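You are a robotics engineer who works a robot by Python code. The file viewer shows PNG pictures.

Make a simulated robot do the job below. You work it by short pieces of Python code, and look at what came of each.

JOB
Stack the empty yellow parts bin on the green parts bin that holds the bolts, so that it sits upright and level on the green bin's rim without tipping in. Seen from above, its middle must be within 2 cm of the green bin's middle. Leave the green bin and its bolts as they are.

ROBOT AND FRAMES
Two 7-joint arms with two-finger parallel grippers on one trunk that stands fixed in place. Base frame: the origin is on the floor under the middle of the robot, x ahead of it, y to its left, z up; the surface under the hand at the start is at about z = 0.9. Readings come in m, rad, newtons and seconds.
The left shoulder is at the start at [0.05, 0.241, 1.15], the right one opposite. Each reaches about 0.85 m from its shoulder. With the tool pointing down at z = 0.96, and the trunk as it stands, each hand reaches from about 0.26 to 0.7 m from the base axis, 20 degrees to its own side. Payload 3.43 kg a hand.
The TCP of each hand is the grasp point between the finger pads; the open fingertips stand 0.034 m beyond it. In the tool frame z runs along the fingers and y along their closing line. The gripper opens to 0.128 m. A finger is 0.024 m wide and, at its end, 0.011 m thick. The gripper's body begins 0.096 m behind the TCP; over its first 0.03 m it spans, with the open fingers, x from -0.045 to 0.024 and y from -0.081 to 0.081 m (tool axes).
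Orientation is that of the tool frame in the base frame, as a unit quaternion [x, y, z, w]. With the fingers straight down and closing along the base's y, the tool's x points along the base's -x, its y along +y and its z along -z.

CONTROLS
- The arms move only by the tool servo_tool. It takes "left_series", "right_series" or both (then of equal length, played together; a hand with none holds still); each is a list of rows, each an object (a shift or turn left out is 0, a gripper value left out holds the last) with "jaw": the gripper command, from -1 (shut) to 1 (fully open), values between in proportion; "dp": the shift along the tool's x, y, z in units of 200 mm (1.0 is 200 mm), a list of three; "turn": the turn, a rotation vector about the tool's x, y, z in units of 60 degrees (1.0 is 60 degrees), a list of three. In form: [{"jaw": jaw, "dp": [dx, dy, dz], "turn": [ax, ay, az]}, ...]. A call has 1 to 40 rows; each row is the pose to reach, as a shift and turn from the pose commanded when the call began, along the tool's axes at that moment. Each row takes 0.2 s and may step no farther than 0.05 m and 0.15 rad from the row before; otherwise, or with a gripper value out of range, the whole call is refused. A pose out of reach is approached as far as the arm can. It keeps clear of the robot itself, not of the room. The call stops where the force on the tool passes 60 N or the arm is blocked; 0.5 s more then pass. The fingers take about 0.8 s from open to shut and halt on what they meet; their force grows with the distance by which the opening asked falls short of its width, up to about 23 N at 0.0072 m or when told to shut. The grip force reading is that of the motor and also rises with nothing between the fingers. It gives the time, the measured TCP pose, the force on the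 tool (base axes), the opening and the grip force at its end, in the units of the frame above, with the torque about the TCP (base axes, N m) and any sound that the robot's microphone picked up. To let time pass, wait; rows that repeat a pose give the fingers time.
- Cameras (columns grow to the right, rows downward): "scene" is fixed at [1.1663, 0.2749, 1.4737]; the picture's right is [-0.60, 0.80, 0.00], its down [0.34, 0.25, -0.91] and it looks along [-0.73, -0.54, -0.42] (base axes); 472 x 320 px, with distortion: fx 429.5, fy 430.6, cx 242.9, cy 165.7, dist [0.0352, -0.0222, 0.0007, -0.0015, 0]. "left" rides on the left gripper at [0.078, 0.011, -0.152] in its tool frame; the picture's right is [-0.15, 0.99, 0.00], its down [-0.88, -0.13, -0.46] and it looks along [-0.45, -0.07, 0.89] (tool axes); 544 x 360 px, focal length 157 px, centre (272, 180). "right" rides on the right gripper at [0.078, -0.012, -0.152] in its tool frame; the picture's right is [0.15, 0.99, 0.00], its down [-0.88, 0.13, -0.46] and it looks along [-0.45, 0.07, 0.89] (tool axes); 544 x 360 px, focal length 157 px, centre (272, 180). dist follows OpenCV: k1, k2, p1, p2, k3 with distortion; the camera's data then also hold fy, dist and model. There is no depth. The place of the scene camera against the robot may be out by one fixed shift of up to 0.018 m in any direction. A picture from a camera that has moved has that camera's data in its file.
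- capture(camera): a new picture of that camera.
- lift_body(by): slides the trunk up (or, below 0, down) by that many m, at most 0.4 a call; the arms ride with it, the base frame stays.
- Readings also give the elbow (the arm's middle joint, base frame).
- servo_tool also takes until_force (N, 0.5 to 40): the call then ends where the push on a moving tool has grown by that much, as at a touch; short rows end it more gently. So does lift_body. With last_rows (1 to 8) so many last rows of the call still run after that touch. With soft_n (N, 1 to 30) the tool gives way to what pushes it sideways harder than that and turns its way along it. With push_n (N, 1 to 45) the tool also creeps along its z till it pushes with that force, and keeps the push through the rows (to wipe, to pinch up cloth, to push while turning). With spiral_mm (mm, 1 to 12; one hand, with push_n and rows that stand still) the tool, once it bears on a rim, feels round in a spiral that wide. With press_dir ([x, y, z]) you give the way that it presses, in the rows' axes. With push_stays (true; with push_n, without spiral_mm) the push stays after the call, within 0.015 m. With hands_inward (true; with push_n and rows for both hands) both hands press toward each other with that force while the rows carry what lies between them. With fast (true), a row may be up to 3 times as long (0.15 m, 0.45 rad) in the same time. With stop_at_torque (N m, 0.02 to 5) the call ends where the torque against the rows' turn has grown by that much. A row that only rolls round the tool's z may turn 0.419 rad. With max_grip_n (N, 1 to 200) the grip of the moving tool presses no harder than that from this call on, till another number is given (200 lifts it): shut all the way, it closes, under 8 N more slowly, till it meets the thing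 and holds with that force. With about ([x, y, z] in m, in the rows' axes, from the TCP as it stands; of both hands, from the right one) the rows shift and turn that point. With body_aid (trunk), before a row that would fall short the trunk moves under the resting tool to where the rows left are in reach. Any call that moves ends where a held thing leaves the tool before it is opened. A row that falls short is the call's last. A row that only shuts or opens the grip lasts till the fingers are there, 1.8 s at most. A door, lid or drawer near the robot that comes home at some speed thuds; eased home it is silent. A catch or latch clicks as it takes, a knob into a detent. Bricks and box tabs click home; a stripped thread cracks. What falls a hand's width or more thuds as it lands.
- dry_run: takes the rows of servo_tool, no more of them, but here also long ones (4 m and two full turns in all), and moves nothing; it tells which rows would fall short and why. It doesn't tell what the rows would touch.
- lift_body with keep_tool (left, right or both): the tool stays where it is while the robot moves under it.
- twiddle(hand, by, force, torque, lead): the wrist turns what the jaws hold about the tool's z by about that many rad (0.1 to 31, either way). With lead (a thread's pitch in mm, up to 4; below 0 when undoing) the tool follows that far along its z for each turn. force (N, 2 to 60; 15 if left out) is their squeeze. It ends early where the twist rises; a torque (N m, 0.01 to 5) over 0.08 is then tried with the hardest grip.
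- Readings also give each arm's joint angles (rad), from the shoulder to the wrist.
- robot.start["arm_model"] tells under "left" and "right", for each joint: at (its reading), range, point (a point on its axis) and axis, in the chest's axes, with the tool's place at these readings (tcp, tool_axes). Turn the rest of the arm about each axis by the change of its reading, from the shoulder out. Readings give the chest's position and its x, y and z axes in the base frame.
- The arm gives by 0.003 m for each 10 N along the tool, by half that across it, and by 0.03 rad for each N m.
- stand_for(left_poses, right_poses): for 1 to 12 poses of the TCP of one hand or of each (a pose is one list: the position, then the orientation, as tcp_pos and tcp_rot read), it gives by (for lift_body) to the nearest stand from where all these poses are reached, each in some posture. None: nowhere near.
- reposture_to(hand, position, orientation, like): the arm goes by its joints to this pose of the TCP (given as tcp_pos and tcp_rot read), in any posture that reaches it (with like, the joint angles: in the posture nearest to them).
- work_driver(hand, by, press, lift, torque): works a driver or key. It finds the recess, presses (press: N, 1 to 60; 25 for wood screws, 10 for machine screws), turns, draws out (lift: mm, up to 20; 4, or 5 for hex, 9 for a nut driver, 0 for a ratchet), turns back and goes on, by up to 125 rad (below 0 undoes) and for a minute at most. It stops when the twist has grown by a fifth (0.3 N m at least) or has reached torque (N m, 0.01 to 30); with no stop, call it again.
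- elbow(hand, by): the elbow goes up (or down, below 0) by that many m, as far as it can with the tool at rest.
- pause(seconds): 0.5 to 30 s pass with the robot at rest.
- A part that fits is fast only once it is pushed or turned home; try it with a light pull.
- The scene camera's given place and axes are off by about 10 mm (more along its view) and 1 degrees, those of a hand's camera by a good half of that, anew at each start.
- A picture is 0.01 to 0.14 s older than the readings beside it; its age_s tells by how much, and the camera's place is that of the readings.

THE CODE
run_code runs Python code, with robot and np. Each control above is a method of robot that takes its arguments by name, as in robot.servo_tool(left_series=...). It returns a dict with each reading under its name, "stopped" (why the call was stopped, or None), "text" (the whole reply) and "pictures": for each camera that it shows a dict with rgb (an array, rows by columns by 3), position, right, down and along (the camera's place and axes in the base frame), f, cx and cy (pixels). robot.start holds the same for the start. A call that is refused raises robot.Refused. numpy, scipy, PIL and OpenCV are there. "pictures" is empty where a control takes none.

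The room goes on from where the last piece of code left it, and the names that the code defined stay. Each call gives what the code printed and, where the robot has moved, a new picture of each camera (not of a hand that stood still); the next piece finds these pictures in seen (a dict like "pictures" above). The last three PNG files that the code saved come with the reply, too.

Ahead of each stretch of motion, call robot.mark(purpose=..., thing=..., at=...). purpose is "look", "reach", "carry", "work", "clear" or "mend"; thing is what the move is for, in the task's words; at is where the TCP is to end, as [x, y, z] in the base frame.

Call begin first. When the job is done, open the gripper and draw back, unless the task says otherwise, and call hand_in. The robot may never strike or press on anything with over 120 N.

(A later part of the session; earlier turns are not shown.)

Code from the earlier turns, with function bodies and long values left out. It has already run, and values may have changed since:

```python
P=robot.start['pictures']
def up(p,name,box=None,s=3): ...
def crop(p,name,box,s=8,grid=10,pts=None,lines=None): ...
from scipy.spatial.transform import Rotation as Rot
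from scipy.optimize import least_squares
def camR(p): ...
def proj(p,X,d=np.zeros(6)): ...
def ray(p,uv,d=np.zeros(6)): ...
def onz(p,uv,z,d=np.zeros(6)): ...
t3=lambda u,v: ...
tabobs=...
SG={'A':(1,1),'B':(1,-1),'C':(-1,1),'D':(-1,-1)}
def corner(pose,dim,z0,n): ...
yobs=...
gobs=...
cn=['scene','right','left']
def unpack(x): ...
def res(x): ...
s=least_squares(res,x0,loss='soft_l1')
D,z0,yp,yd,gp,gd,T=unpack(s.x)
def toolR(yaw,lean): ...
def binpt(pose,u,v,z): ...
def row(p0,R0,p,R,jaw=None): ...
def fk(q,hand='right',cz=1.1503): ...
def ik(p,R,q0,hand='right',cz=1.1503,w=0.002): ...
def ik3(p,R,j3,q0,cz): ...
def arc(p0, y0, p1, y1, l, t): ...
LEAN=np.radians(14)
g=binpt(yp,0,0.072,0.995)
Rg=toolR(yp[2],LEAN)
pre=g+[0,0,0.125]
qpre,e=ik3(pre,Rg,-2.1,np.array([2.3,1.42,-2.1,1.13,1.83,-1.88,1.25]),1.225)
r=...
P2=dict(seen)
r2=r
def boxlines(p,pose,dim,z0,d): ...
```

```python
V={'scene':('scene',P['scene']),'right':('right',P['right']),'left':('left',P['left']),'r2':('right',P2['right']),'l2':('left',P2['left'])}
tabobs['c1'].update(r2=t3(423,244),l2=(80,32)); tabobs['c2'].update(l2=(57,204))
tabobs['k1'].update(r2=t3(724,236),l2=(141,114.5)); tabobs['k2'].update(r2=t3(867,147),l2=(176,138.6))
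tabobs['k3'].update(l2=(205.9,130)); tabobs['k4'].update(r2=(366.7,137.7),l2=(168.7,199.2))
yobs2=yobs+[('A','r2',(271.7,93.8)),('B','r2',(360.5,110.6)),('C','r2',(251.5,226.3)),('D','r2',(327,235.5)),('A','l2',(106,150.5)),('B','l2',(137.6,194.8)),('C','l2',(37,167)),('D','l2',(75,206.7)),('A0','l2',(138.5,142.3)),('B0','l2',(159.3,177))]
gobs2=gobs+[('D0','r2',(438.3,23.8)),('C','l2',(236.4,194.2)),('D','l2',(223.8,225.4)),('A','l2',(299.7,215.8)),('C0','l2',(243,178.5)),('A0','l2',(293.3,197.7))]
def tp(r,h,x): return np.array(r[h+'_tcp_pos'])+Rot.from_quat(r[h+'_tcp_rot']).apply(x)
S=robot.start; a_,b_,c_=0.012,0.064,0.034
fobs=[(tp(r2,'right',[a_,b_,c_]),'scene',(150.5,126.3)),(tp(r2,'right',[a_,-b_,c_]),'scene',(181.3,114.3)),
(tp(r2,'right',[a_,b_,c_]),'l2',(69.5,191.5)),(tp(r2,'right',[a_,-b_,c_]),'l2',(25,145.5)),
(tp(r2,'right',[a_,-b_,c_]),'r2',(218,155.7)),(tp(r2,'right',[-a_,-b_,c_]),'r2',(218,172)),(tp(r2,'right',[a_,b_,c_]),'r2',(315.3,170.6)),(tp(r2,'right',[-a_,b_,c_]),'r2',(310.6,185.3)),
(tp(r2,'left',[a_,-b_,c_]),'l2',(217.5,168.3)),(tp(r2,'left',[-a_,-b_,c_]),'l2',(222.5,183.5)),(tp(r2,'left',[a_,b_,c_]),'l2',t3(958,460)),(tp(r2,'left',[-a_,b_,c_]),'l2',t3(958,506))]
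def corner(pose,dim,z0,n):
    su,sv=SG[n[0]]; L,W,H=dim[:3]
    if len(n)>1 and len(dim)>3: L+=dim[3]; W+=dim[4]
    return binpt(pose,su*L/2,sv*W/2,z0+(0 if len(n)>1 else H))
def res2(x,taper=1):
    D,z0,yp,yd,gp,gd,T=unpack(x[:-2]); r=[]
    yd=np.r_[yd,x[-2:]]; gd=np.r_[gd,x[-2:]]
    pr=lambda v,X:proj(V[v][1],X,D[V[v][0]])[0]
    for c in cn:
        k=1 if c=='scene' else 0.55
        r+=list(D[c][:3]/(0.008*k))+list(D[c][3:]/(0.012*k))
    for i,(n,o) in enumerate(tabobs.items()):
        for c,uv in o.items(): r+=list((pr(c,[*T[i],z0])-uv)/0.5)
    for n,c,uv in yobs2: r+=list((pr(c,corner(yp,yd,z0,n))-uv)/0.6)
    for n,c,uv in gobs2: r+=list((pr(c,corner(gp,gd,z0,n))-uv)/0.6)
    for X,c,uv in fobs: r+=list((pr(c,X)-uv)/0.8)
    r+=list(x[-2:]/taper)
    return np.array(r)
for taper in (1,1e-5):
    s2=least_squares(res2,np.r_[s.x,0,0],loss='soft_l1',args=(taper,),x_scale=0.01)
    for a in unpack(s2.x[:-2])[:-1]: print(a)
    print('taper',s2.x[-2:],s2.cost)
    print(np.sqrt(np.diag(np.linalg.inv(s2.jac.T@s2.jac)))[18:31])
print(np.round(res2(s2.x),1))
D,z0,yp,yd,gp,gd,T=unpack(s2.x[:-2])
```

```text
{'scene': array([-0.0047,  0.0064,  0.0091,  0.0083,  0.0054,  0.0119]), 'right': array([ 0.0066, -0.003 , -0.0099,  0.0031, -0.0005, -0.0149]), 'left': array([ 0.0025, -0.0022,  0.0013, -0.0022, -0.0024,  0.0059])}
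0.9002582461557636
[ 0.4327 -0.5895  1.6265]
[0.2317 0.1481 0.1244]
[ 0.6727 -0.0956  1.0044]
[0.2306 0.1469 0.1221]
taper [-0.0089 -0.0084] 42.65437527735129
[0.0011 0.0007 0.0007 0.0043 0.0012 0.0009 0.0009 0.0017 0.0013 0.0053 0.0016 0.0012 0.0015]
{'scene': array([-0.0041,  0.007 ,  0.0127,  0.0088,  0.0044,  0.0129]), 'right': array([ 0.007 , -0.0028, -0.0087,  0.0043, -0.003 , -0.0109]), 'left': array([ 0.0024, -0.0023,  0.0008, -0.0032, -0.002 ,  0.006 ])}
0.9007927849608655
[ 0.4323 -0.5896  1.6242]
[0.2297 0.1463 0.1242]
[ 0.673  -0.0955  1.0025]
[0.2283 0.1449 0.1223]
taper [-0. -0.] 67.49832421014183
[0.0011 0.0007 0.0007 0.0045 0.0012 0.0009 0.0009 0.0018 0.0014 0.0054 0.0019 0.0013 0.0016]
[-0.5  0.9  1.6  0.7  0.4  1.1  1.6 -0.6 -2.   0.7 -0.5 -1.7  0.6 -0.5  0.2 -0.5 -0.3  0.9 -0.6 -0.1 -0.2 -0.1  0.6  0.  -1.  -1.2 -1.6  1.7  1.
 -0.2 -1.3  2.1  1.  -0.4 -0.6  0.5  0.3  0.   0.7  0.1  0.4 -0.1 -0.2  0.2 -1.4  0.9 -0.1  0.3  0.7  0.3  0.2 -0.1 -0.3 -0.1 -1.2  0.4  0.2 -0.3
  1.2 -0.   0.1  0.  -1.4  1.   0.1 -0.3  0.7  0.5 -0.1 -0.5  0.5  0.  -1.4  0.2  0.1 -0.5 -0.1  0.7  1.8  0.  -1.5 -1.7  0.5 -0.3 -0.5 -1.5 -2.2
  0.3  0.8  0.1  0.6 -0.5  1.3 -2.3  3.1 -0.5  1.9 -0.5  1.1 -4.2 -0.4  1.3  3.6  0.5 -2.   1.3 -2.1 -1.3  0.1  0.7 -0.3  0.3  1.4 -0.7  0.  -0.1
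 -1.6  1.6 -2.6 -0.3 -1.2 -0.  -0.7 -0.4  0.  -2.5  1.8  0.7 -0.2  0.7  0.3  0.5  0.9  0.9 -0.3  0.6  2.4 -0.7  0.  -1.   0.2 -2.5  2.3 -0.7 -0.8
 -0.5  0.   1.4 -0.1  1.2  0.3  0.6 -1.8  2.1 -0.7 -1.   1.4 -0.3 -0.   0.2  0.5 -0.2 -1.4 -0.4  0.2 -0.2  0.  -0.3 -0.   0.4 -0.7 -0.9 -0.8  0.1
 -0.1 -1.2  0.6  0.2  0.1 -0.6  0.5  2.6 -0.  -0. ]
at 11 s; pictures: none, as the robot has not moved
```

```python
s2=least_squares(res2,np.r_[s.x,0,0],loss='soft_l1',args=(1,),x_scale=0.01)
D,z0,yp,yd,gp,gd,T=unpack(s2.x[:-2])
def tobin(pose,X):
    c,s_=np.cos(pose[2]),np.sin(pose[2]); d=np.array(X[:2])-pose[:2]; return np.array([c*d[0]+s_*d[1],-s_*d[0]+c*d[1],X[2]])
for nm,uv,z in (('inner top A',(273.4,96),z0+yd[2]),('inner top B',(358.3,112),z0+yd[2]),('floor A',(271.5,112.5),z0+.004),('floor B',(328,123),z0+.004),('floor D',(308.5,208),z0+.004),('floor C',(258.5,201.5),z0+.004),('floor left',(265,160),z0+.004),('floor right',(320,160),z0+.004),
   ('post C in',(257.7,227.2),z0+yd[2]),('post D in',(321,235.3),z0+yd[2]),('ledge',(274.5,102.5),z0+yd[2]-.005),('ledge',(353,117),z0+yd[2]-.005)):
    print(nm,tobin(yp,onz(P2['right'],uv,z,D['right'])))
crop(P2['right'],'a.png',(240,88,290,160),14)
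crop(P2['right'],'b.png',(240,160,335,240),12)
crop(P2['scene'],'c.png',(90,120,330,320),6,grid=0,lines=boxlines(P['scene'],yp,yd,z0,D['scene'])+boxlines(P['scene'],gp,gd,z0,D['scene']))
```

```text
inner top A [0.1134 0.0708 1.0247]
inner top B [ 0.1135 -0.0707  1.0247]
floor A [0.1105 0.069  0.9043]
floor B [ 0.11   -0.0683  0.9043]
floor D [-0.1106 -0.0685  0.9043]
floor C [-0.1121  0.0675  0.9043]
floor left [-0.0011  0.0672  0.9043]
floor right [ 0.0207 -0.0696  0.9043]
post C in [-0.1168  0.0629  1.0247]
post D in [-0.1168 -0.0622  1.0247]
ledge [0.1055 0.0674 1.0197]
ledge [ 0.1058 -0.0666  1.0197]
at 11 s; pictures: a.png, b.png, c.png
```

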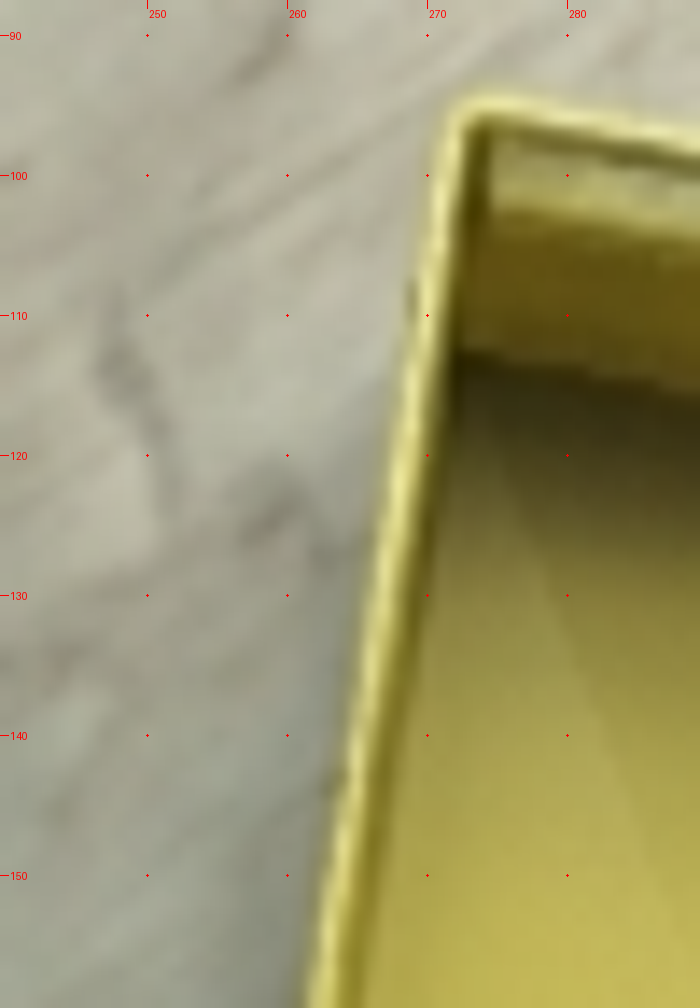

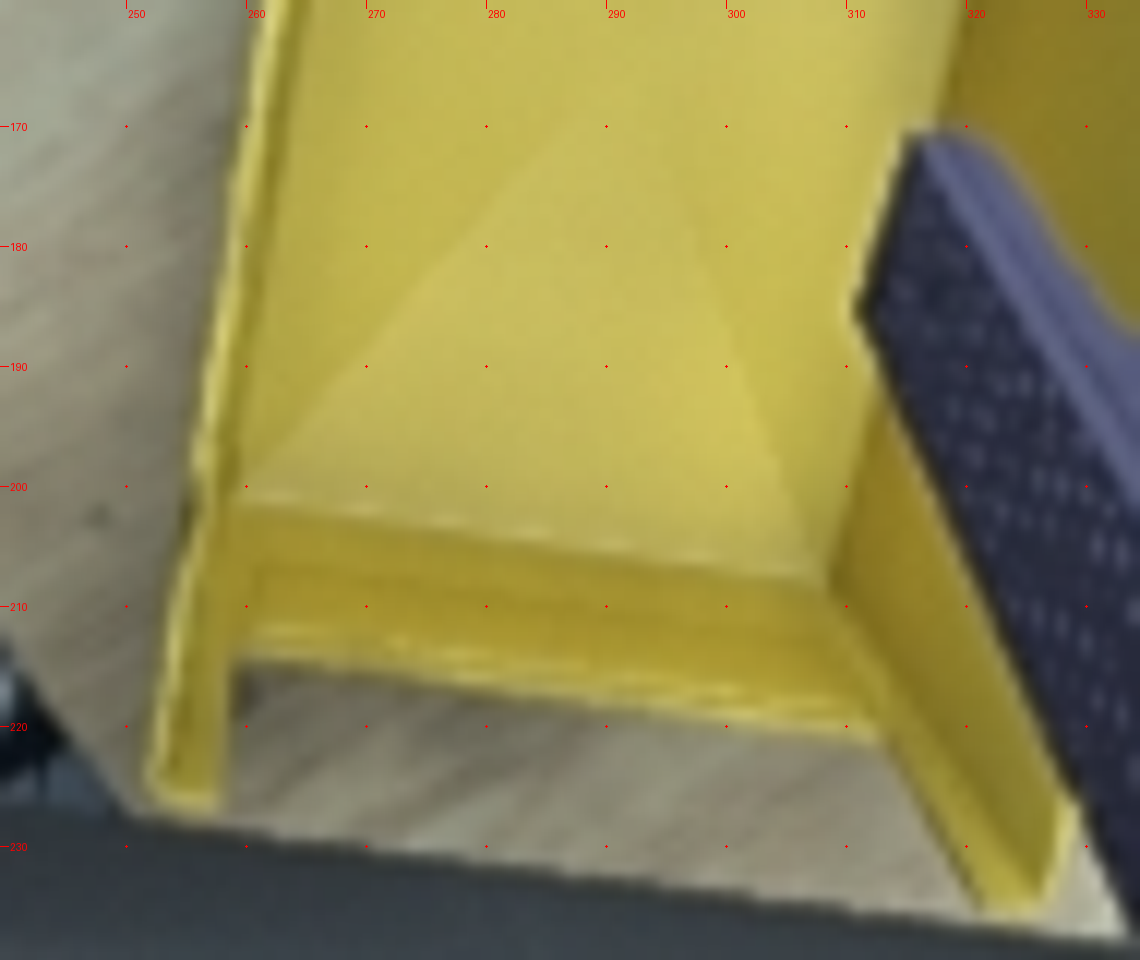

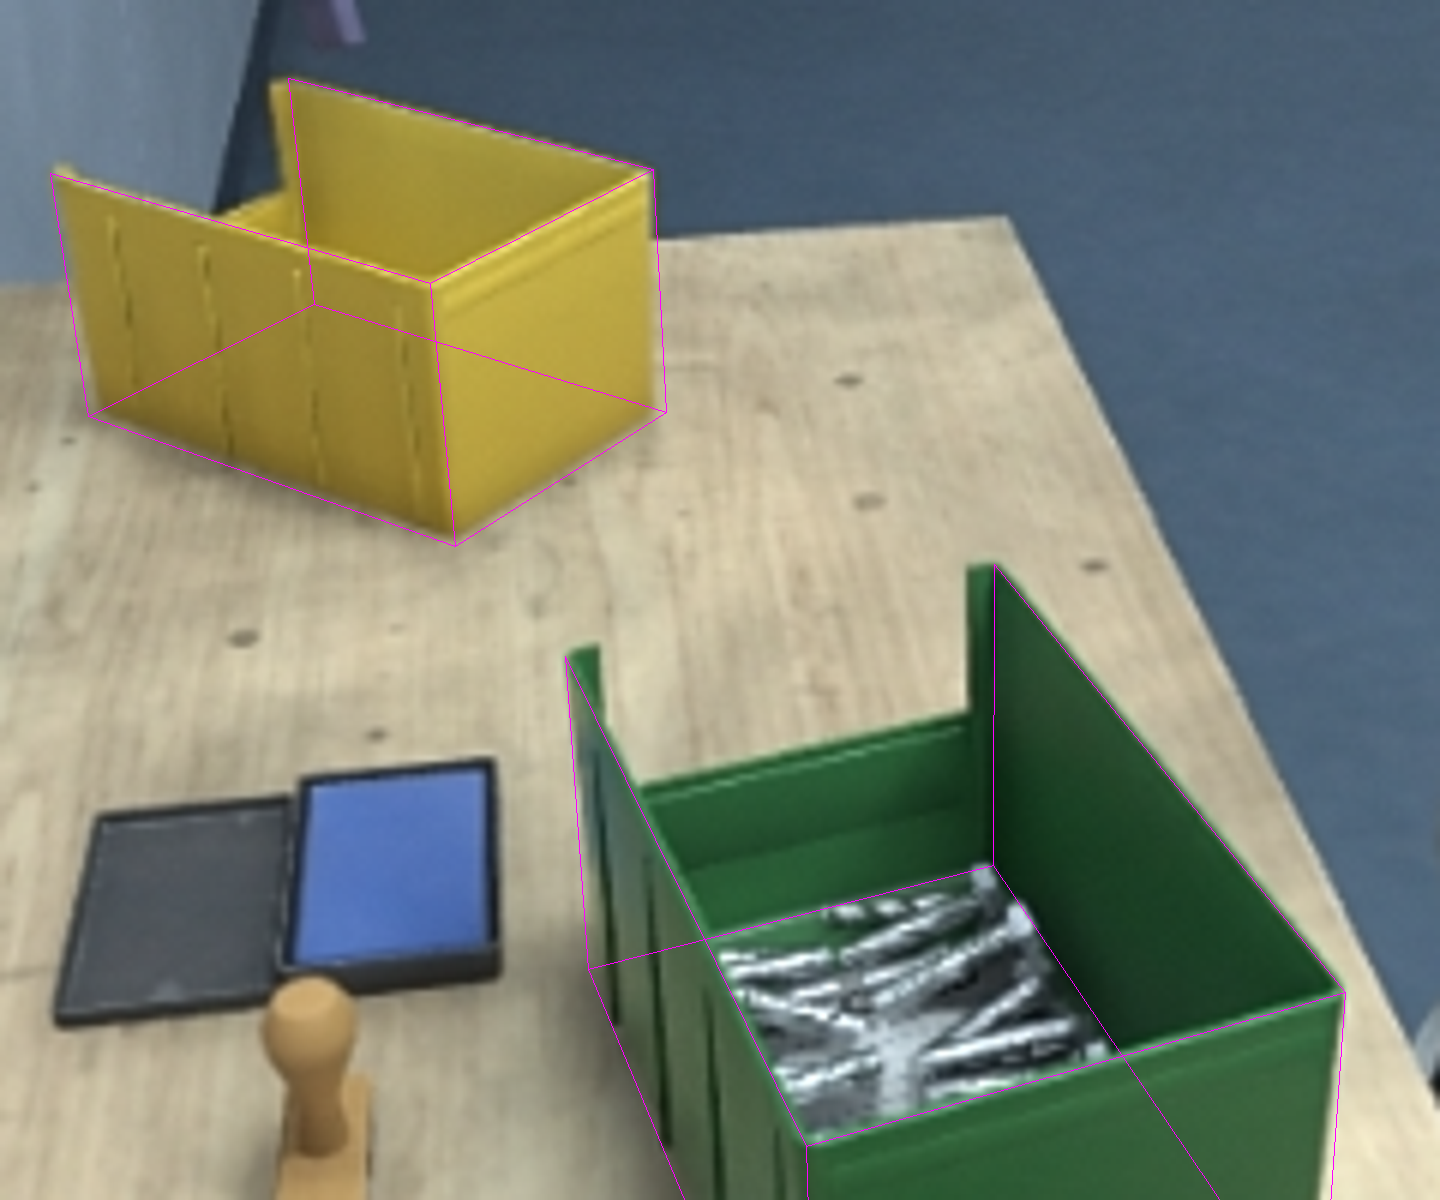

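```python
def onv(p,uv,pose,v,d):
    c,w=ray(p,uv,d); n=np.array([-np.sin(pose[2]),np.cos(pose[2]),0]); o=binpt(pose,0,v,0)
    return tobin(pose,c+w*((o-c)@n)/(w@n))
for uv in ((108.3,156),(123.5,161),(139,165),(156,171),(112,184),(128,195),(143,199),(159.5,204)): print(onv(P['scene'],uv,yp,-0.074,D['scene']))
for uv in ((212,131.5),(231,134),(247,137),(266,138)): print(onv(P['right'],uv,yp,0.073,D['right']))
cp=pre.copy(); cR=Rg
def toolR2(yaw,lean,roll):
    return Rot.from_rotvec(np.array([np.cos(yaw),np.sin(yaw),0])*roll)*toolR(yaw,lean)
ROLL=-np.radians(1.1)
Rg2=toolR2(yp[2],LEAN,ROLL); g2=binpt(yp,0.008,0.0714,0.987)
print(g2,Rg2.as_matrix())
tgt=gp+[0,0,np.radians(6)]
q=binpt(tgt,0.008,0.0714,0.987+0.124); Rq=toolR2(tgt[2],LEAN,ROLL)
way=[(g2,Rg2),(g2+[0,0,0.06],Rg2)]+[arc(g2+[0,0,0.15],yp[2],q+[0,0,0.03],tgt[2],LEAN,t) for t in np.linspace(0.25,1,4)]+[(q,Rq),(q+[0,0,0.12],Rq)]
print(robot.dry_run(right_series=[row(cp,cR,p,R) for p,R in way])['text'])
way=[(g2,Rg2),(g2+[0,0,0.06],Rg2),(g2*0.7+q*0.3+[0,0,0.12],toolR2(yp[2]*.7+tgt[2]*.3,LEAN,ROLL)),(q+[0,0,0.03],Rq),(q,Rq),(q+[0,0,0.12],Rq)]
print(robot.dry_run(right_series=[row(cp,cR,p,R) for p,R in way])['text'])
```

```text
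[-0.0775 -0.074   1.0106]
[-0.0195 -0.074   1.0092]
[ 0.0374 -0.074   1.011 ]
[ 0.0962 -0.074   1.0084]
[-0.0794 -0.074   0.9254]
[-0.0195 -0.074   0.9076]
[ 0.0376 -0.074   0.9116]
[ 0.097 -0.074  0.914]
[-0.0806  0.073   0.9565]
[-0.0178  0.073   0.9627]
[0.0364 0.073  0.9805]
[0.0957 0.073  0.9651]
[ 0.361  -0.5855  0.987 ] [[-0.0587  0.9983  0.0051]
 [ 0.9685  0.0557  0.2426]
 [ 0.2419  0.0192 -0.9701]]
every row is in reach
every row is in reach
at 11 s; pictures: scene
```

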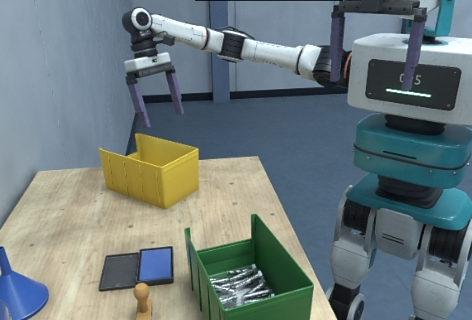

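```python
from scipy.spatial.transform import Slerp
jawof=lambda w:2*w/0.128-1
def go(poses,jaws=None,**kw):
    global cp,cR
    rows=[row(cp,cR,p,R,None if jaws is None else jaws[i]) for i,(p,R) in enumerate(poses)]
    r=robot.servo_tool(right_series=rows,**kw)
    if r['stopped'] is None: cp,cR=np.array(poses[-1][0]),poses[-1][1]
    else: cp,cR=np.array(r['right_tcp_pos']),Rot.from_quat(r['right_tcp_rot'])
    print('\n'.join(l for l in r['text'].split('\n') if not l.startswith(('left','chest a','trunk'))))
    return r
def line(p,R,n):
    sl=Slerp([0,1],Rot.concatenate([cR,R])); ts=(1-np.cos(np.pi*np.arange(1,n+1)/n))/2
    return [(cp+(p-cp)*t,sl(t)) for t in ts]
robot.mark(purpose='reach',thing='yellow parts bin',at=[float(a) for a in g2])
r3=go(line(g2,Rg2,8),np.linspace(1,jawof(0.035),9)[1:])
```

```text
time_s: 12.7
right_tcp_pos: [0.3595, -0.5844, 0.9893]
right_tcp_rot: [0.683, 0.721, 0.089, -0.079]
right_ft_force: [-0.6, -0.9, 0.5]
right_moment: [0.01, -0.02, 0.01]
right_opening: 0.0355
right_finger_force: 0.4
right_joint angles: [2.026, 1.566, -2.047, 1.328, 1.812, -1.602, 1.278]
right_elbow: [0.0746, -0.5503, 1.2221]
right joints allow a turn about the tool's z of: [1.745, -4.189]
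chest position: [-0.0003, -0.0, 1.2234]
at 13 s; pictures: scene, right
```

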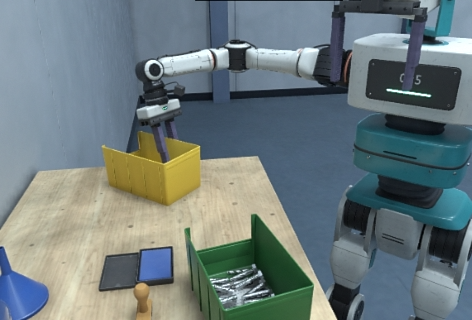

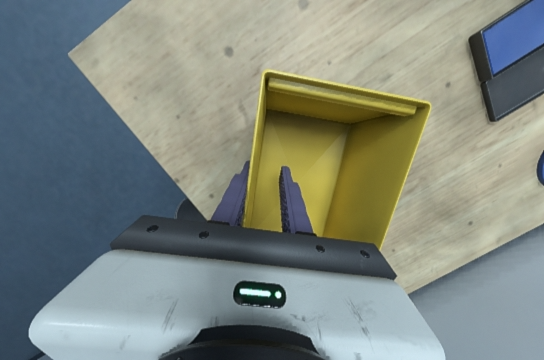

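```python
P3=dict(seen)
rr=robot.capture(camera='right'); print(rr['text']); P3['right']=rr['pictures']['right']
P3['left']=robot.capture(camera='left')['pictures']['left']
P3['scene']=robot.capture(camera='scene')['pictures']['scene']
print({k:v for k,v in P3['right'].items() if k!='rgb'})
crop(P3['scene'],'a.png',(90,100,210,220),9,lines=boxlines(P['scene'],yp,yd,z0,D['scene']))
crop(P3['right'],'b.png',(200,40,450,260),5,lines=boxlines(P3['right'],yp,yd,z0,D['right']))
crop(P3['left'],'c.png',(20,120,180,220),8,lines=boxlines(P3['left'],yp,yd,z0,D['left']))
```

```text
taken
{'position': array([ 0.345 , -0.5475,  1.1535]), 'right': array([0.9793, 0.1956, 0.0531]), 'down': array([ 0.1779, -0.955 ,  0.2373]), 'along': array([ 0.0971, -0.2229, -0.97  ]), 'f': 156.6, 'cx': 272.0, 'cy': 180.0, 'age_s': 0.024}
at 13 s; pictures: a.png, b.png, c.png
```

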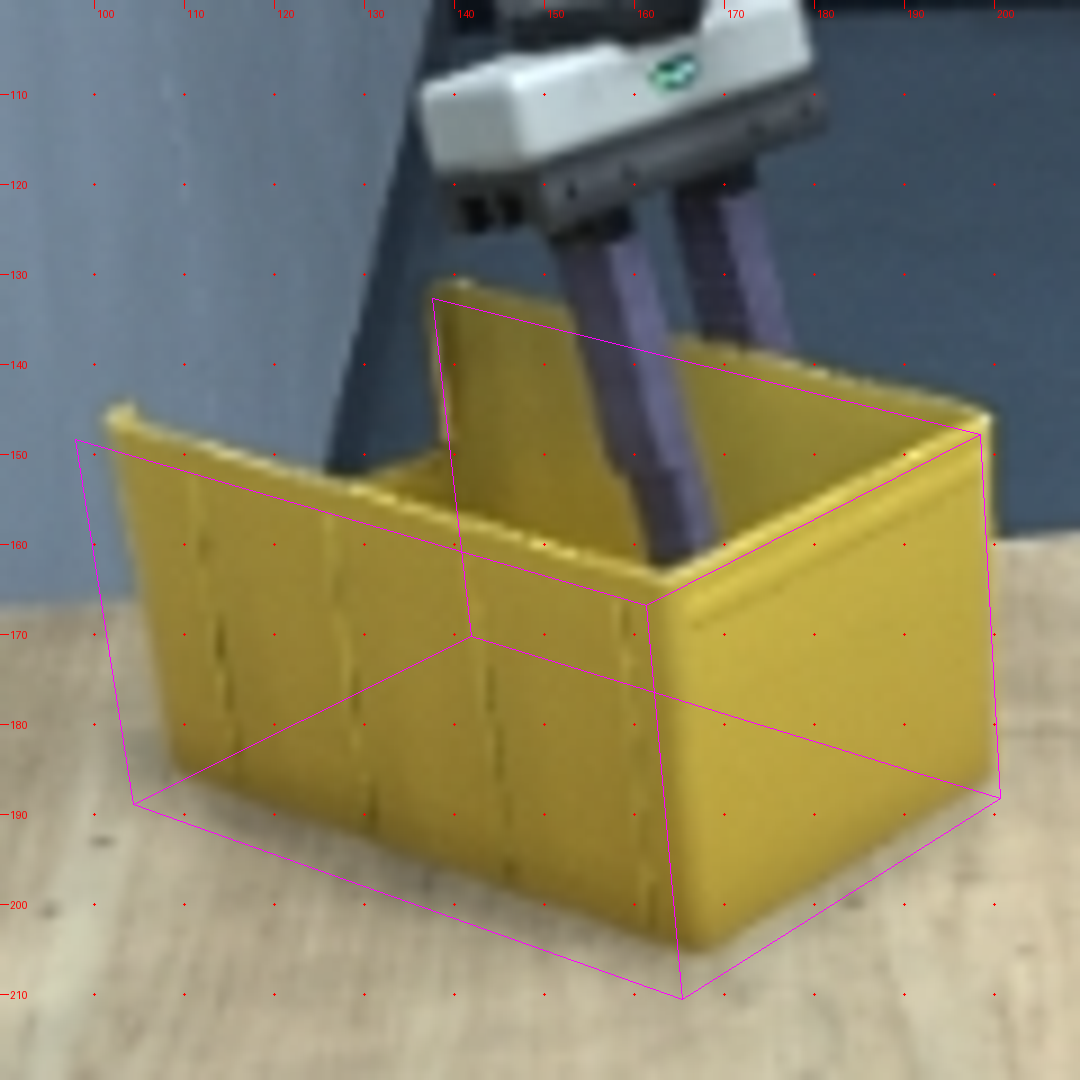

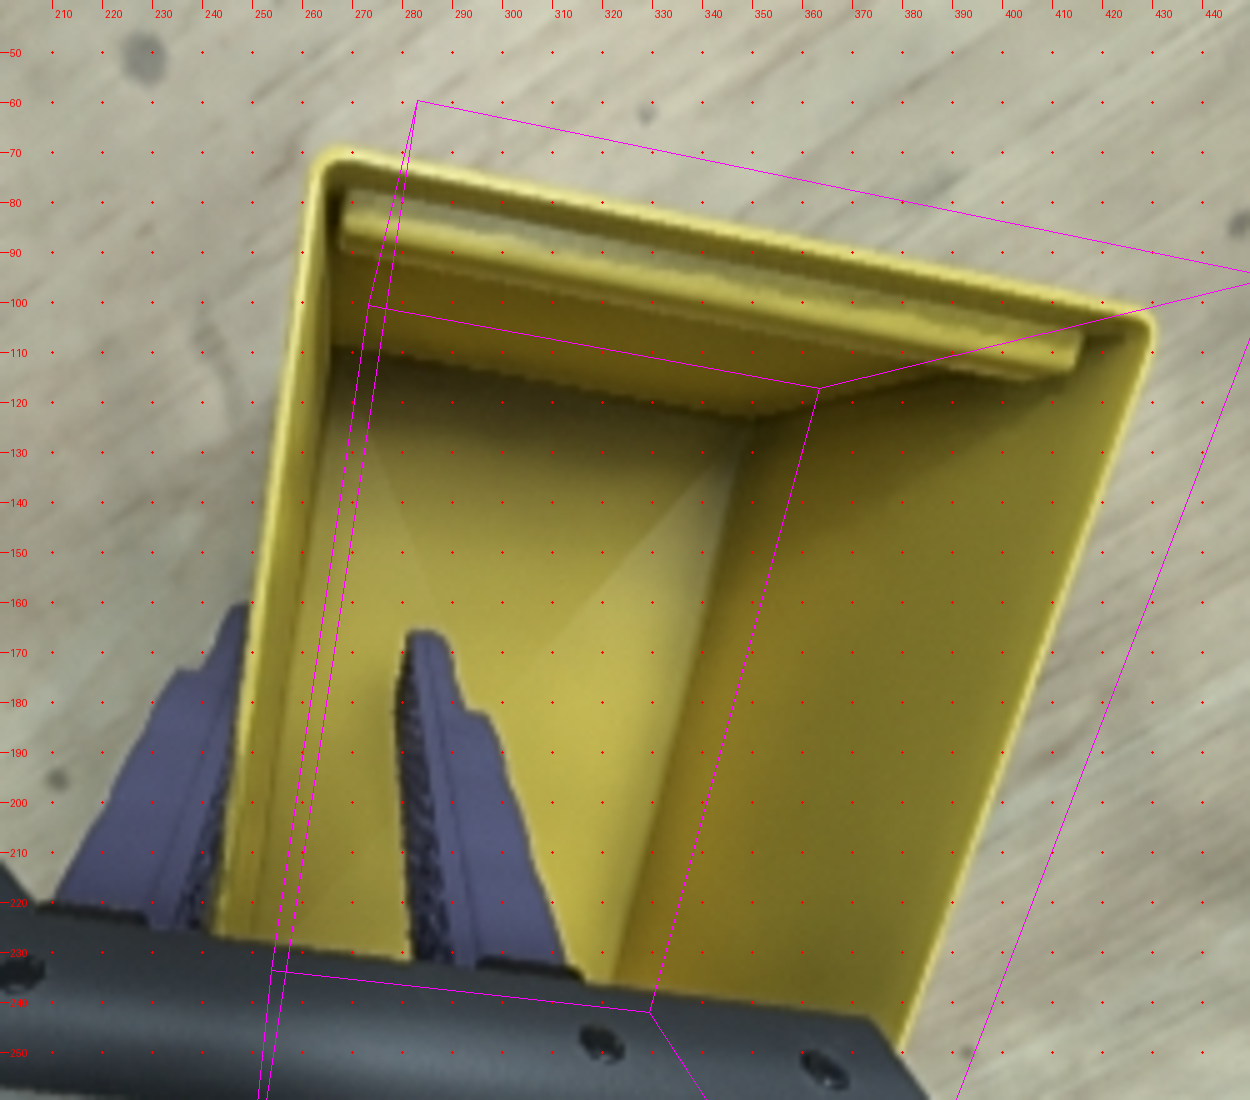

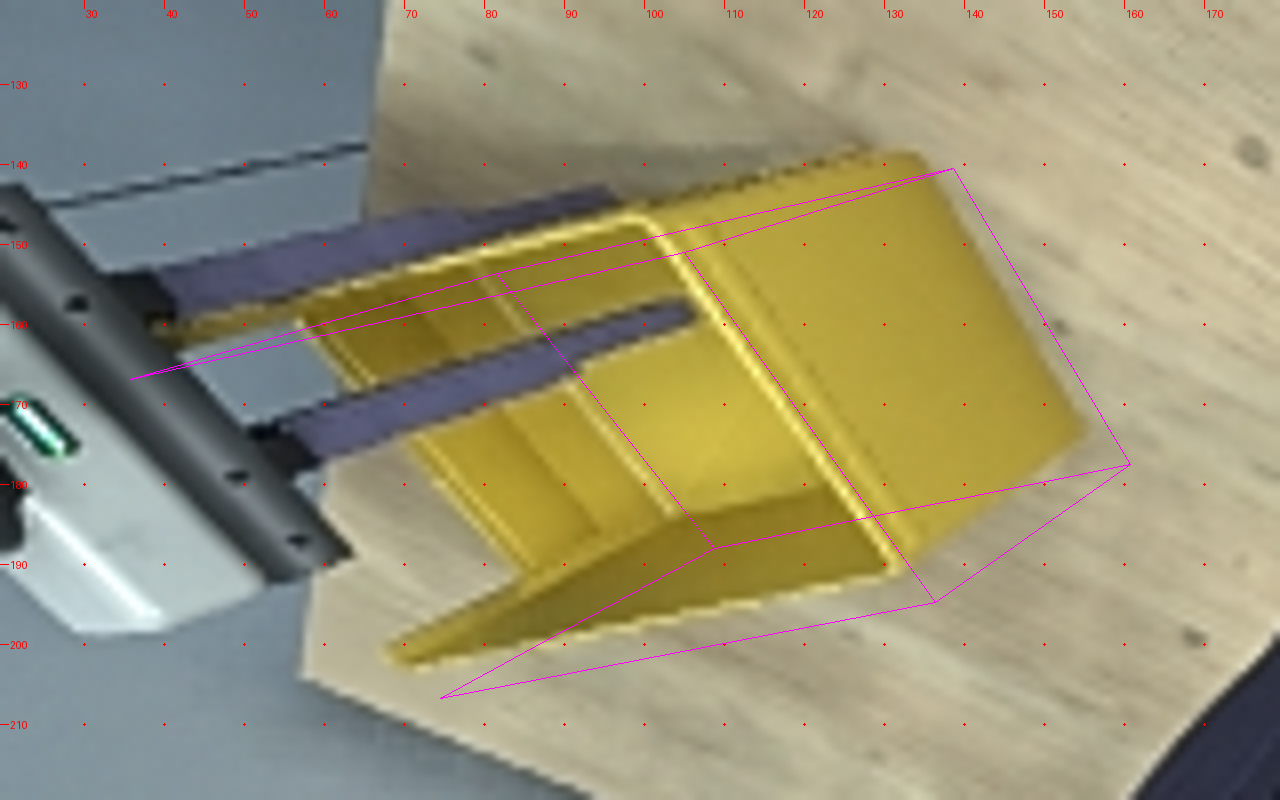

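```python
V.update(r3=('right',P3['right']),s3=('scene',P3['scene']),l3=('left',P3['left']))
yobs3=[('A','r3',(262.3,67.8)),('B','r3',(432.8,102)),('A','s3',(200,145.3)),('B','s3',(163.8,164.2)),('D','s3',(101,146)),('C','s3',(140,130.5)),('B0','s3',(167,205.7)),('D0','s3',(109,185.3)),('A0','s3',(200.3,185.5)),
('A','l3',(99,145.2)),('B','l3',(132.3,191.3)),('D','l3',(70,203)),('B0','l3',(155.5,173.3)),('A0','l3',(133.7,138))]
pr=lambda v,X:proj(V[v][1],X,D[V[v][0]])[0]
f=lambda x:np.concatenate([pr(c,corner(x,np.r_[yd,s2.x[-2:]],z0,n))-uv for n,c,uv in yobs3])
s3=least_squares(f,yp); yp3=s3.x; print(yp,yp3,np.round(s3.fun,1))
for uv in ((255.5,125),(249.8,170),(242.5,222)): print(tobin(yp3,onz(P3['right'],uv,z0+yd[2],D['right'])))
camoff=Rot.from_quat(r2['right_tcp_rot']).inv().apply(P2['right']['position']-np.array(r2['right_tcp_pos']))
print(camoff,P3['right']['position']-cR.apply(camoff),cp)
print(tobin(yp3,cp))
```

```text
[ 0.4327 -0.5895  1.6265] [ 0.4174 -0.5983  1.6261] [-1.1 -0.7  1.  -0.2 -0.3  0.1 -0.6 -0.3 -0.4 -0.  -0.5  0.2 -0.   0.3 -0.   0.5 -0.6  0.1 -0.4  1.  -1.  -0.1 -1.2  0.5 -0.4  0.3 -0.2 -0. ]
[0.0731 0.0727 1.0247]
[0.0346 0.0727 1.0247]
[-0.0168  0.0734  1.0247]
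[ 0.0781 -0.0104 -0.1524] [ 0.3607 -0.5855  0.987 ] [ 0.361  -0.5855  0.987 ]
[0.0159 0.0556 0.987 ]
at 13 s; pictures: none, as the robot has not moved
```

```python
g3=binpt(yp3,0.008,0.0716,0.987)
robot.mark(purpose='reach',thing='yellow parts bin',at=[float(a) for a in g3])
ps=line(g3,Rg2,5)+[(g3,Rg2)]*2
r4=go(ps,[jawof(0.035)]*3+[jawof(0.030),jawof(0.022),-1,-1])
```

```text
time_s: 15.0
right_tcp_pos: [0.3452, -0.5948, 0.9864]
right_tcp_rot: [0.681, 0.722, 0.09, -0.079]
right_ft_force: [-1.4, 0.7, -0.3]
right_mean force: [-0.69, 0.38, 0.21]
right_moment: [-0.22, -0.15, 0.01]
right_opening: 0.003
right_finger_force: 22.9
right_joint angles: [2.028, 1.607, -2.028, 1.332, 1.789, -1.621, 1.246]
right_elbow: [0.059, -0.5497, 1.2191]
right joints allow a turn about the tool's z of: [1.745, -4.189]
chest position: [-0.0003, 0.0001, 1.2234]
at 15 s; pictures: scene, right
```

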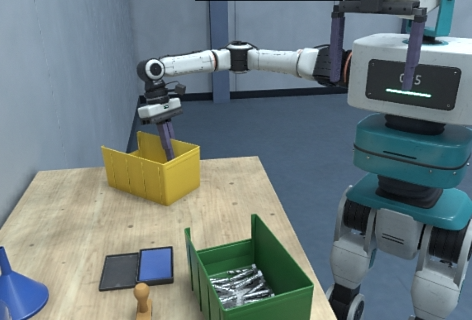

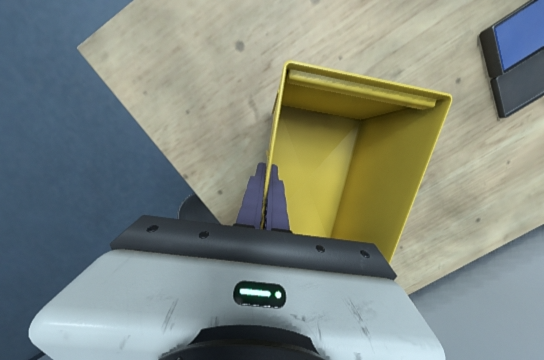

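```python
P4=dict(seen)
SKEW=np.radians(6)
tgt=gp+[0,0,SKEW]
q=binpt(tgt,0.008,0.0716,0.987+0.124); Rq=toolR2(tgt[2],LEAN,ROLL); hov=q+[0,0,0.03]
from scipy.special import comb
def bez(C,t):
    n=len(C)-1; return sum(comb(n,i)*np.outer(t**i*(1-t)**(n-i),C[i]) for i in range(n+1))
C=[g3,g3+[0,0,0.14],np.array([0.46,-0.50,1.19]),np.array([0.56,-0.28,1.17]),hov+[-0.005,-0.02,0.025],hov]
B=bez(C,np.linspace(0,1,400)); sl_=np.r_[0,np.cumsum(np.linalg.norm(np.diff(B,axis=0),axis=1))]
n=30; ss=(1-np.cos(np.pi*np.arange(1,n+1)/n))/2*sl_[-1]
pp=np.array([np.interp(ss,sl_,B[:,k]) for k in range(3)]).T
fr=np.clip((pp[:,1]-g3[1])/(hov[1]-g3[1]),0,1)
ps=[(p,toolR2(yp[2]+(tgt[2]-yp[2])*t,LEAN,ROLL)) for p,t in zip(pp,fr)]
print(pp[::3])
t=robot.dry_run(right_series=[row(cp,cR,p,R) for p,R in ps])['text']; print(t)
if 'every row' in t:
    robot.mark(purpose='carry',thing='yellow parts bin',at=[float(a) for a in q])
    r5=go(ps)
```

```text
[[ 0.3455 -0.5943  0.9889]
 [ 0.3477 -0.5924  1.0169]
 [ 0.3648 -0.575   1.0703]
 [ 0.4063 -0.5232  1.1214]
 [ 0.4586 -0.4419  1.1514]
 [ 0.5085 -0.3463  1.164 ]
 [ 0.5501 -0.2498  1.166 ]
 [ 0.5811 -0.1641  1.162 ]
 [ 0.601  -0.099   1.1547]
 [ 0.6107 -0.0625  1.1453]]
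every row is in reach
time_s: 21.4
right_tcp_pos: [0.6119, -0.0555, 1.1396]
right_tcp_rot: [0.842, 0.525, 0.108, -0.056]
right_ft_force: [-0.1, 0.7, -3.0]
right_moment: [0.11, 0.2, 0.02]
right_opening: 0.003
right_finger_force: 22.6
right_joint angles: [1.967, 0.171, -1.873, 0.883, 2.101, -1.421, 2.693]
right_elbow: [0.337, -0.2729, 1.3371]
right joints allow a turn about the tool's z of: [0.349, -5.76]
chest position: [-0.0, 0.0002, 1.2238]
at 21 s; pictures: scene, right
```

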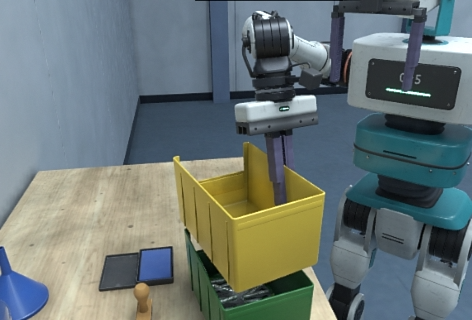

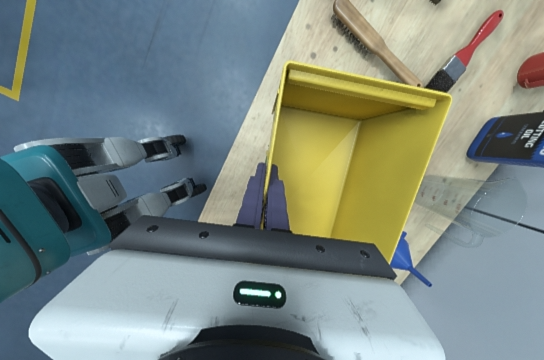

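```python
P5={c:robot.capture(camera=c)['pictures'][c] for c in cn}
crop(P5['scene'],'a.png',(165,130,335,320),7)
crop(P5['left'],'b.png',(205,165,325,250),11)
crop(P5['right'],'c.png',(230,50,460,260),5)
```

```text
at 21 s; pictures: a.png, b.png, c.png
```

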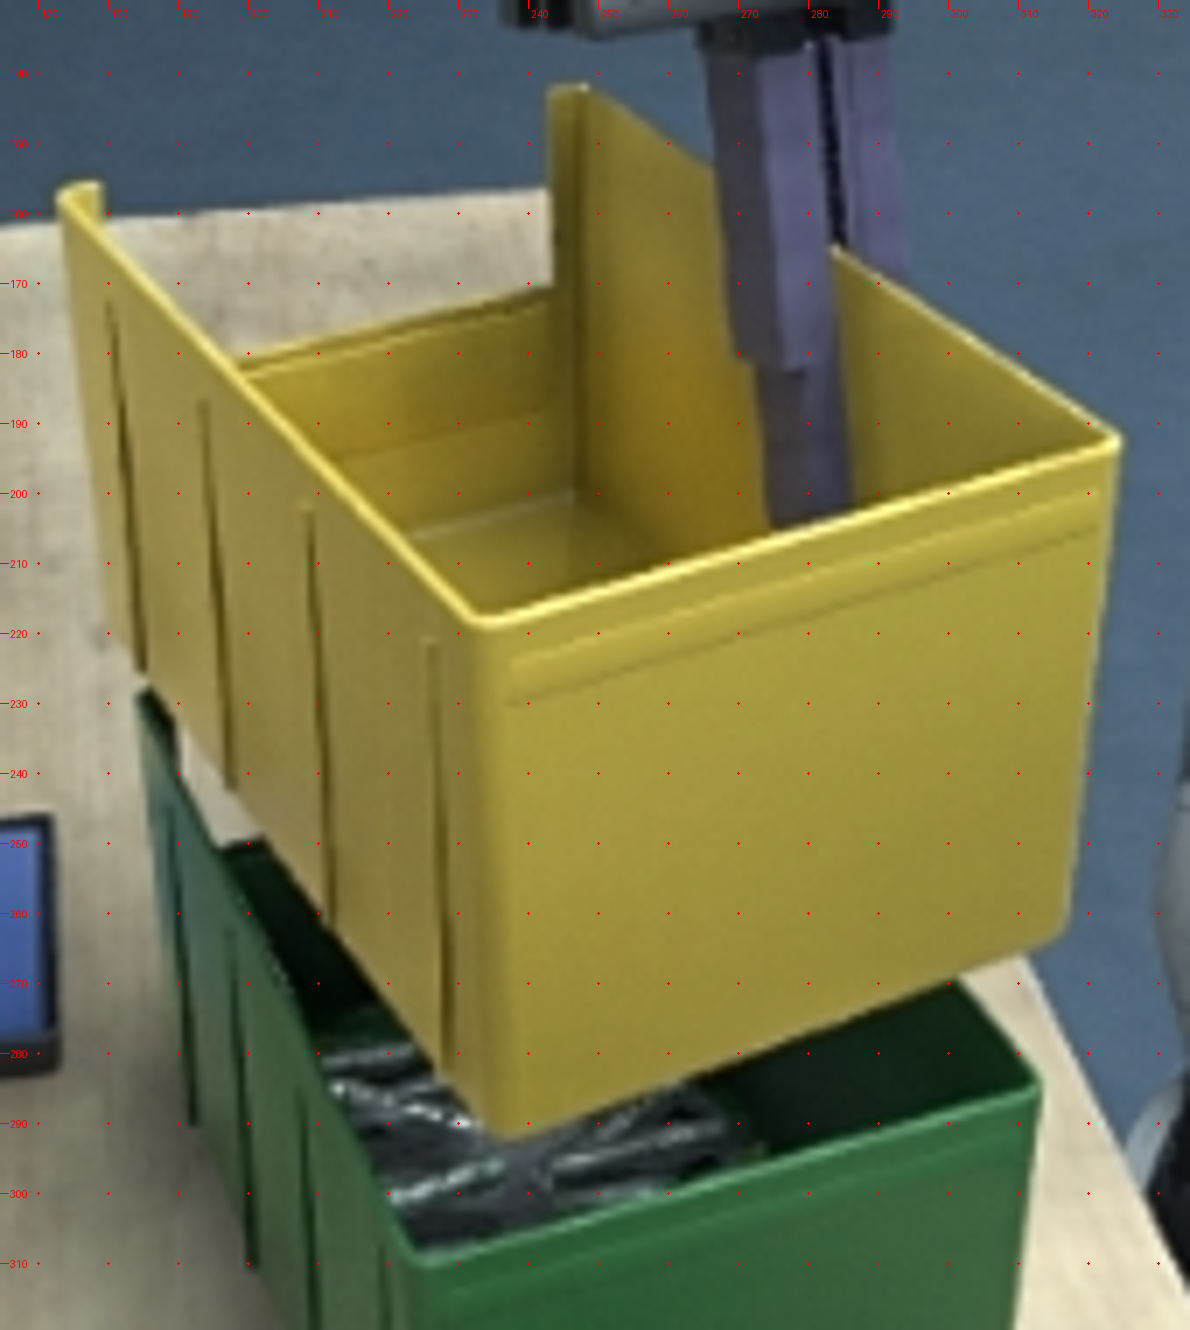

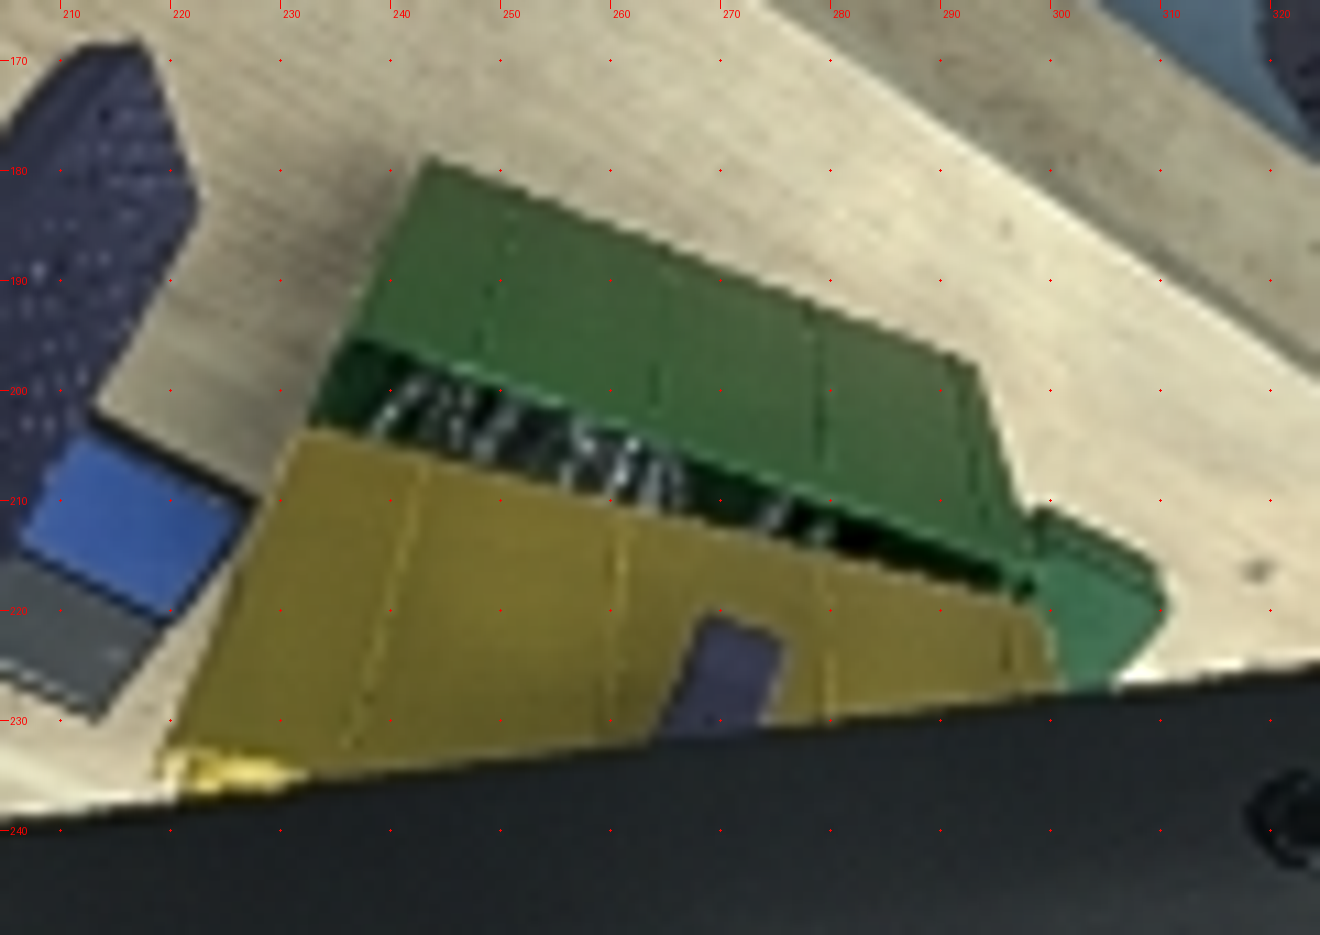

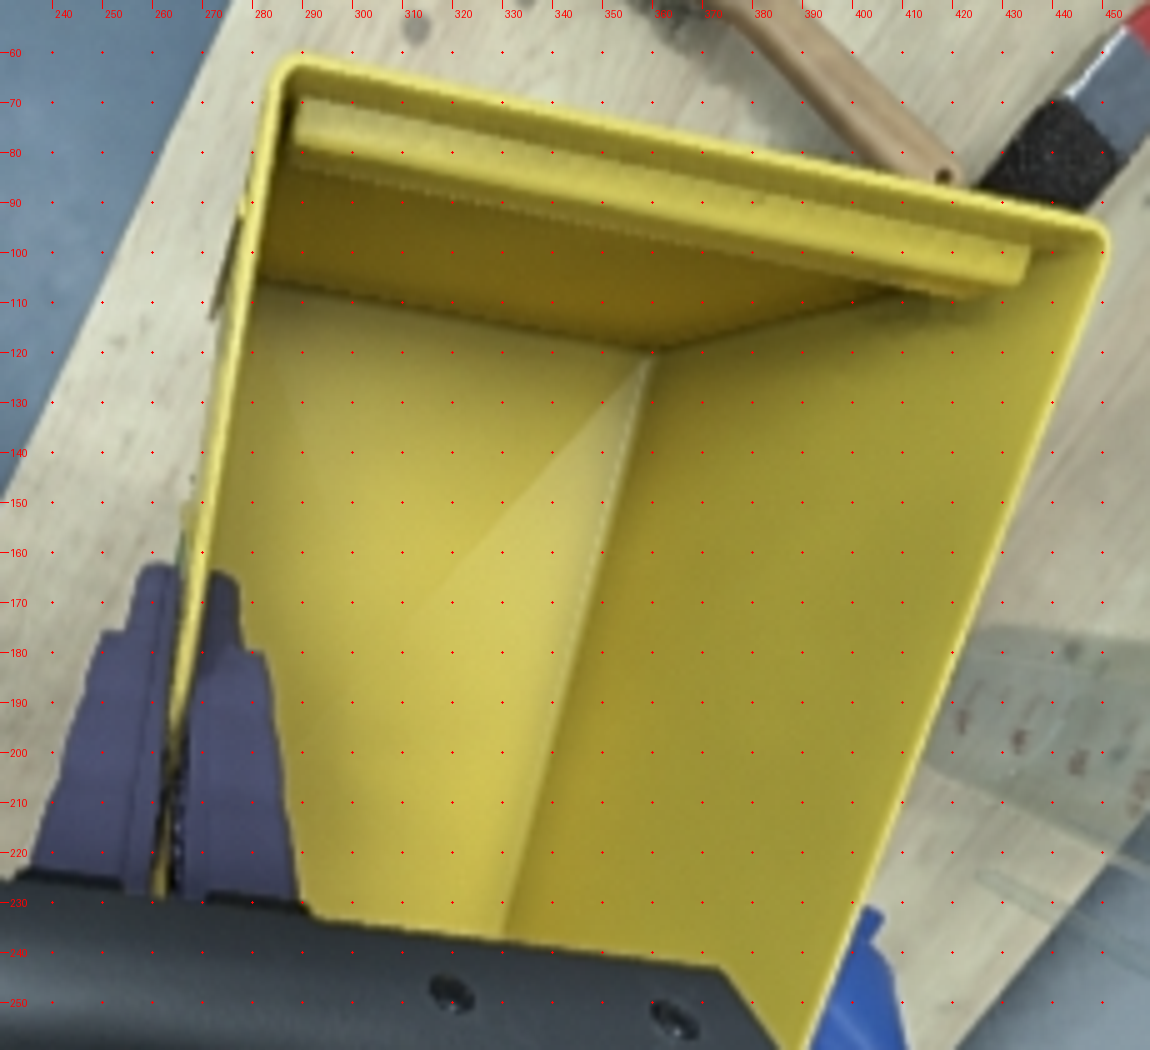

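```python
V.update(r5=('right',P5['right']),s5=('scene',P5['scene']),l5=('left',P5['left']))
yobs5=[('A','s5',(326,191.8)),('B','s5',(232.5,220)),('C','s5',(248.5,141.5)),('D','s5',(172.3,157)),('A0','s5',(317.5,263)),('B0','s5',(236,293)),('D0','s5',(180.3,219.5)),
('C0','l5',(232,202.8)),('A0','l5',(299.3,219.8)),('C','l5',(219,232)),('A','r5',(284.3,58.8)),('B','r5',(453.5,94))]
def R6(x): return Rot.from_euler('ZYX',x[3:6])
def corner6(x,dim,n): return x[:3]+R6(x).apply(corner(np.zeros(3),dim,0,n))
N2=len(s2.x)
def res3(x,same=True):
    r=list(res2(x[:N2])); D,z0,yp,yd,gp,gd,T=unpack(x[:N2-2]); dim=np.r_[yd,x[N2-2:N2]]
    pr=lambda v,X:proj(V[v][1],X,D[V[v][0]])[0]
    for n,c,uv in yobs3: r+=list((pr(c,corner(x[N2:N2+3],dim,z0,n))-uv)/0.6)
    for n,c,uv in yobs5: r+=list((pr(c,corner6(x[N2+3:N2+9],dim,n))-uv)/0.5)
    if same: r+=list((yd-gd)/0.0003)
    return np.array(r)
for same in (False,True):
    s5=least_squares(res3,np.r_[s2.x,yp3,tgt[:2],1.054,tgt[2],0,0],loss='soft_l1',args=(same,),x_scale=0.01)
    D,z0,yp_,yd,gp,gd,T=unpack(s5.x[:N2-2]); y6=s5.x[-6:]; dim=np.r_[yd,s5.x[N2-2:N2]]
    print(D); print('z0',z0,'dim',dim,'green',gp,gd); print('held',y6[:3],np.degrees(y6[3:]),'rel',tobin(gp,y6[:3]),np.degrees(y6[3]-gp[2]),'gap',y6[2]-z0-gd[2])
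    print(np.sqrt(np.diag(np.linalg.inv(s5.jac.T@s5.jac)))[-6:])
    for n in ('A0','B0','C0','D0'): print(n,tobin(gp,corner6(y6,dim,n)))
print(np.round(s5.fun[-27:],1))
crop(P5['scene'],'a.png',(165,130,335,320),7,grid=0,lines=boxlines(P5['scene'],gp,np.r_[gd,dim[3:]],z0,D['scene']),pts=[pr('s5',corner6(y6,dim,n)) for n in ('A','B','C','D','A0','B0','C0','D0')])
```

```text
{'scene': array([-0.0045,  0.006 ,  0.0094,  0.0075,  0.0048,  0.0112]), 'right': array([ 0.0061, -0.0035, -0.0104,  0.0017,  0.0002, -0.0135]), 'left': array([ 0.0024, -0.0022,  0.0008, -0.0034, -0.0018,  0.0067])}
z0 0.9001858095665868 dim [ 0.232   0.1486  0.1234 -0.0081 -0.008 ] green [ 0.6733 -0.0954  1.005 ] [0.2304 0.1466 0.1225]
held [ 0.6726 -0.0935  1.0526] [63.7976 -0.2604  0.4156] rel [0.0013 0.0016 1.0526] 6.215200696136499 gap 0.029870694133066866
[0.0008 0.0007 0.0011 0.0027 0.0035 0.0038]
A0 [0.1049 0.0836 1.0536]
B0 [ 0.1202 -0.0562  1.0526]
C0 [-0.1176  0.0593  1.0526]
D0 [-0.1024 -0.0804  1.0516]
{'scene': array([-0.0044,  0.0054,  0.0096,  0.0071,  0.0048,  0.0112]), 'right': array([ 0.0062, -0.0035, -0.0101,  0.0017, -0.0001, -0.0131]), 'left': array([ 0.0023, -0.0022,  0.0007, -0.0035, -0.0015,  0.0066])}
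z0 0.9002080504260204 dim [ 0.2315  0.1482  0.1234 -0.0079 -0.0078] green [ 0.6734 -0.0951  1.0049] [0.2315 0.148  0.1234]
held [ 0.6724 -0.0934  1.0528] [63.7958 -0.2444  0.4434] rel [0.0009 0.0017 1.0528] 6.22034313014587 gap 0.029274420632412312
[0.0008 0.0007 0.0011 0.0027 0.0035 0.0039]
A0 [0.1044 0.0835 1.0539]
B0 [ 0.1197 -0.056   1.0528]
C0 [-0.1179  0.0593  1.0529]
D0 [-0.1026 -0.0802  1.0518]
[-0.3  1.1  0.2 -1.7 -0.2 -0.2  0.2  0.2 -0.5 -0.   0.2  0.1  0.9  0.3  0.1  0.6 -0.3  0.2 -0.3  0.6  0.1 -0.1 -0.2  0.   0.2  0.5  0.2]
at 21 s; pictures: a.png
```

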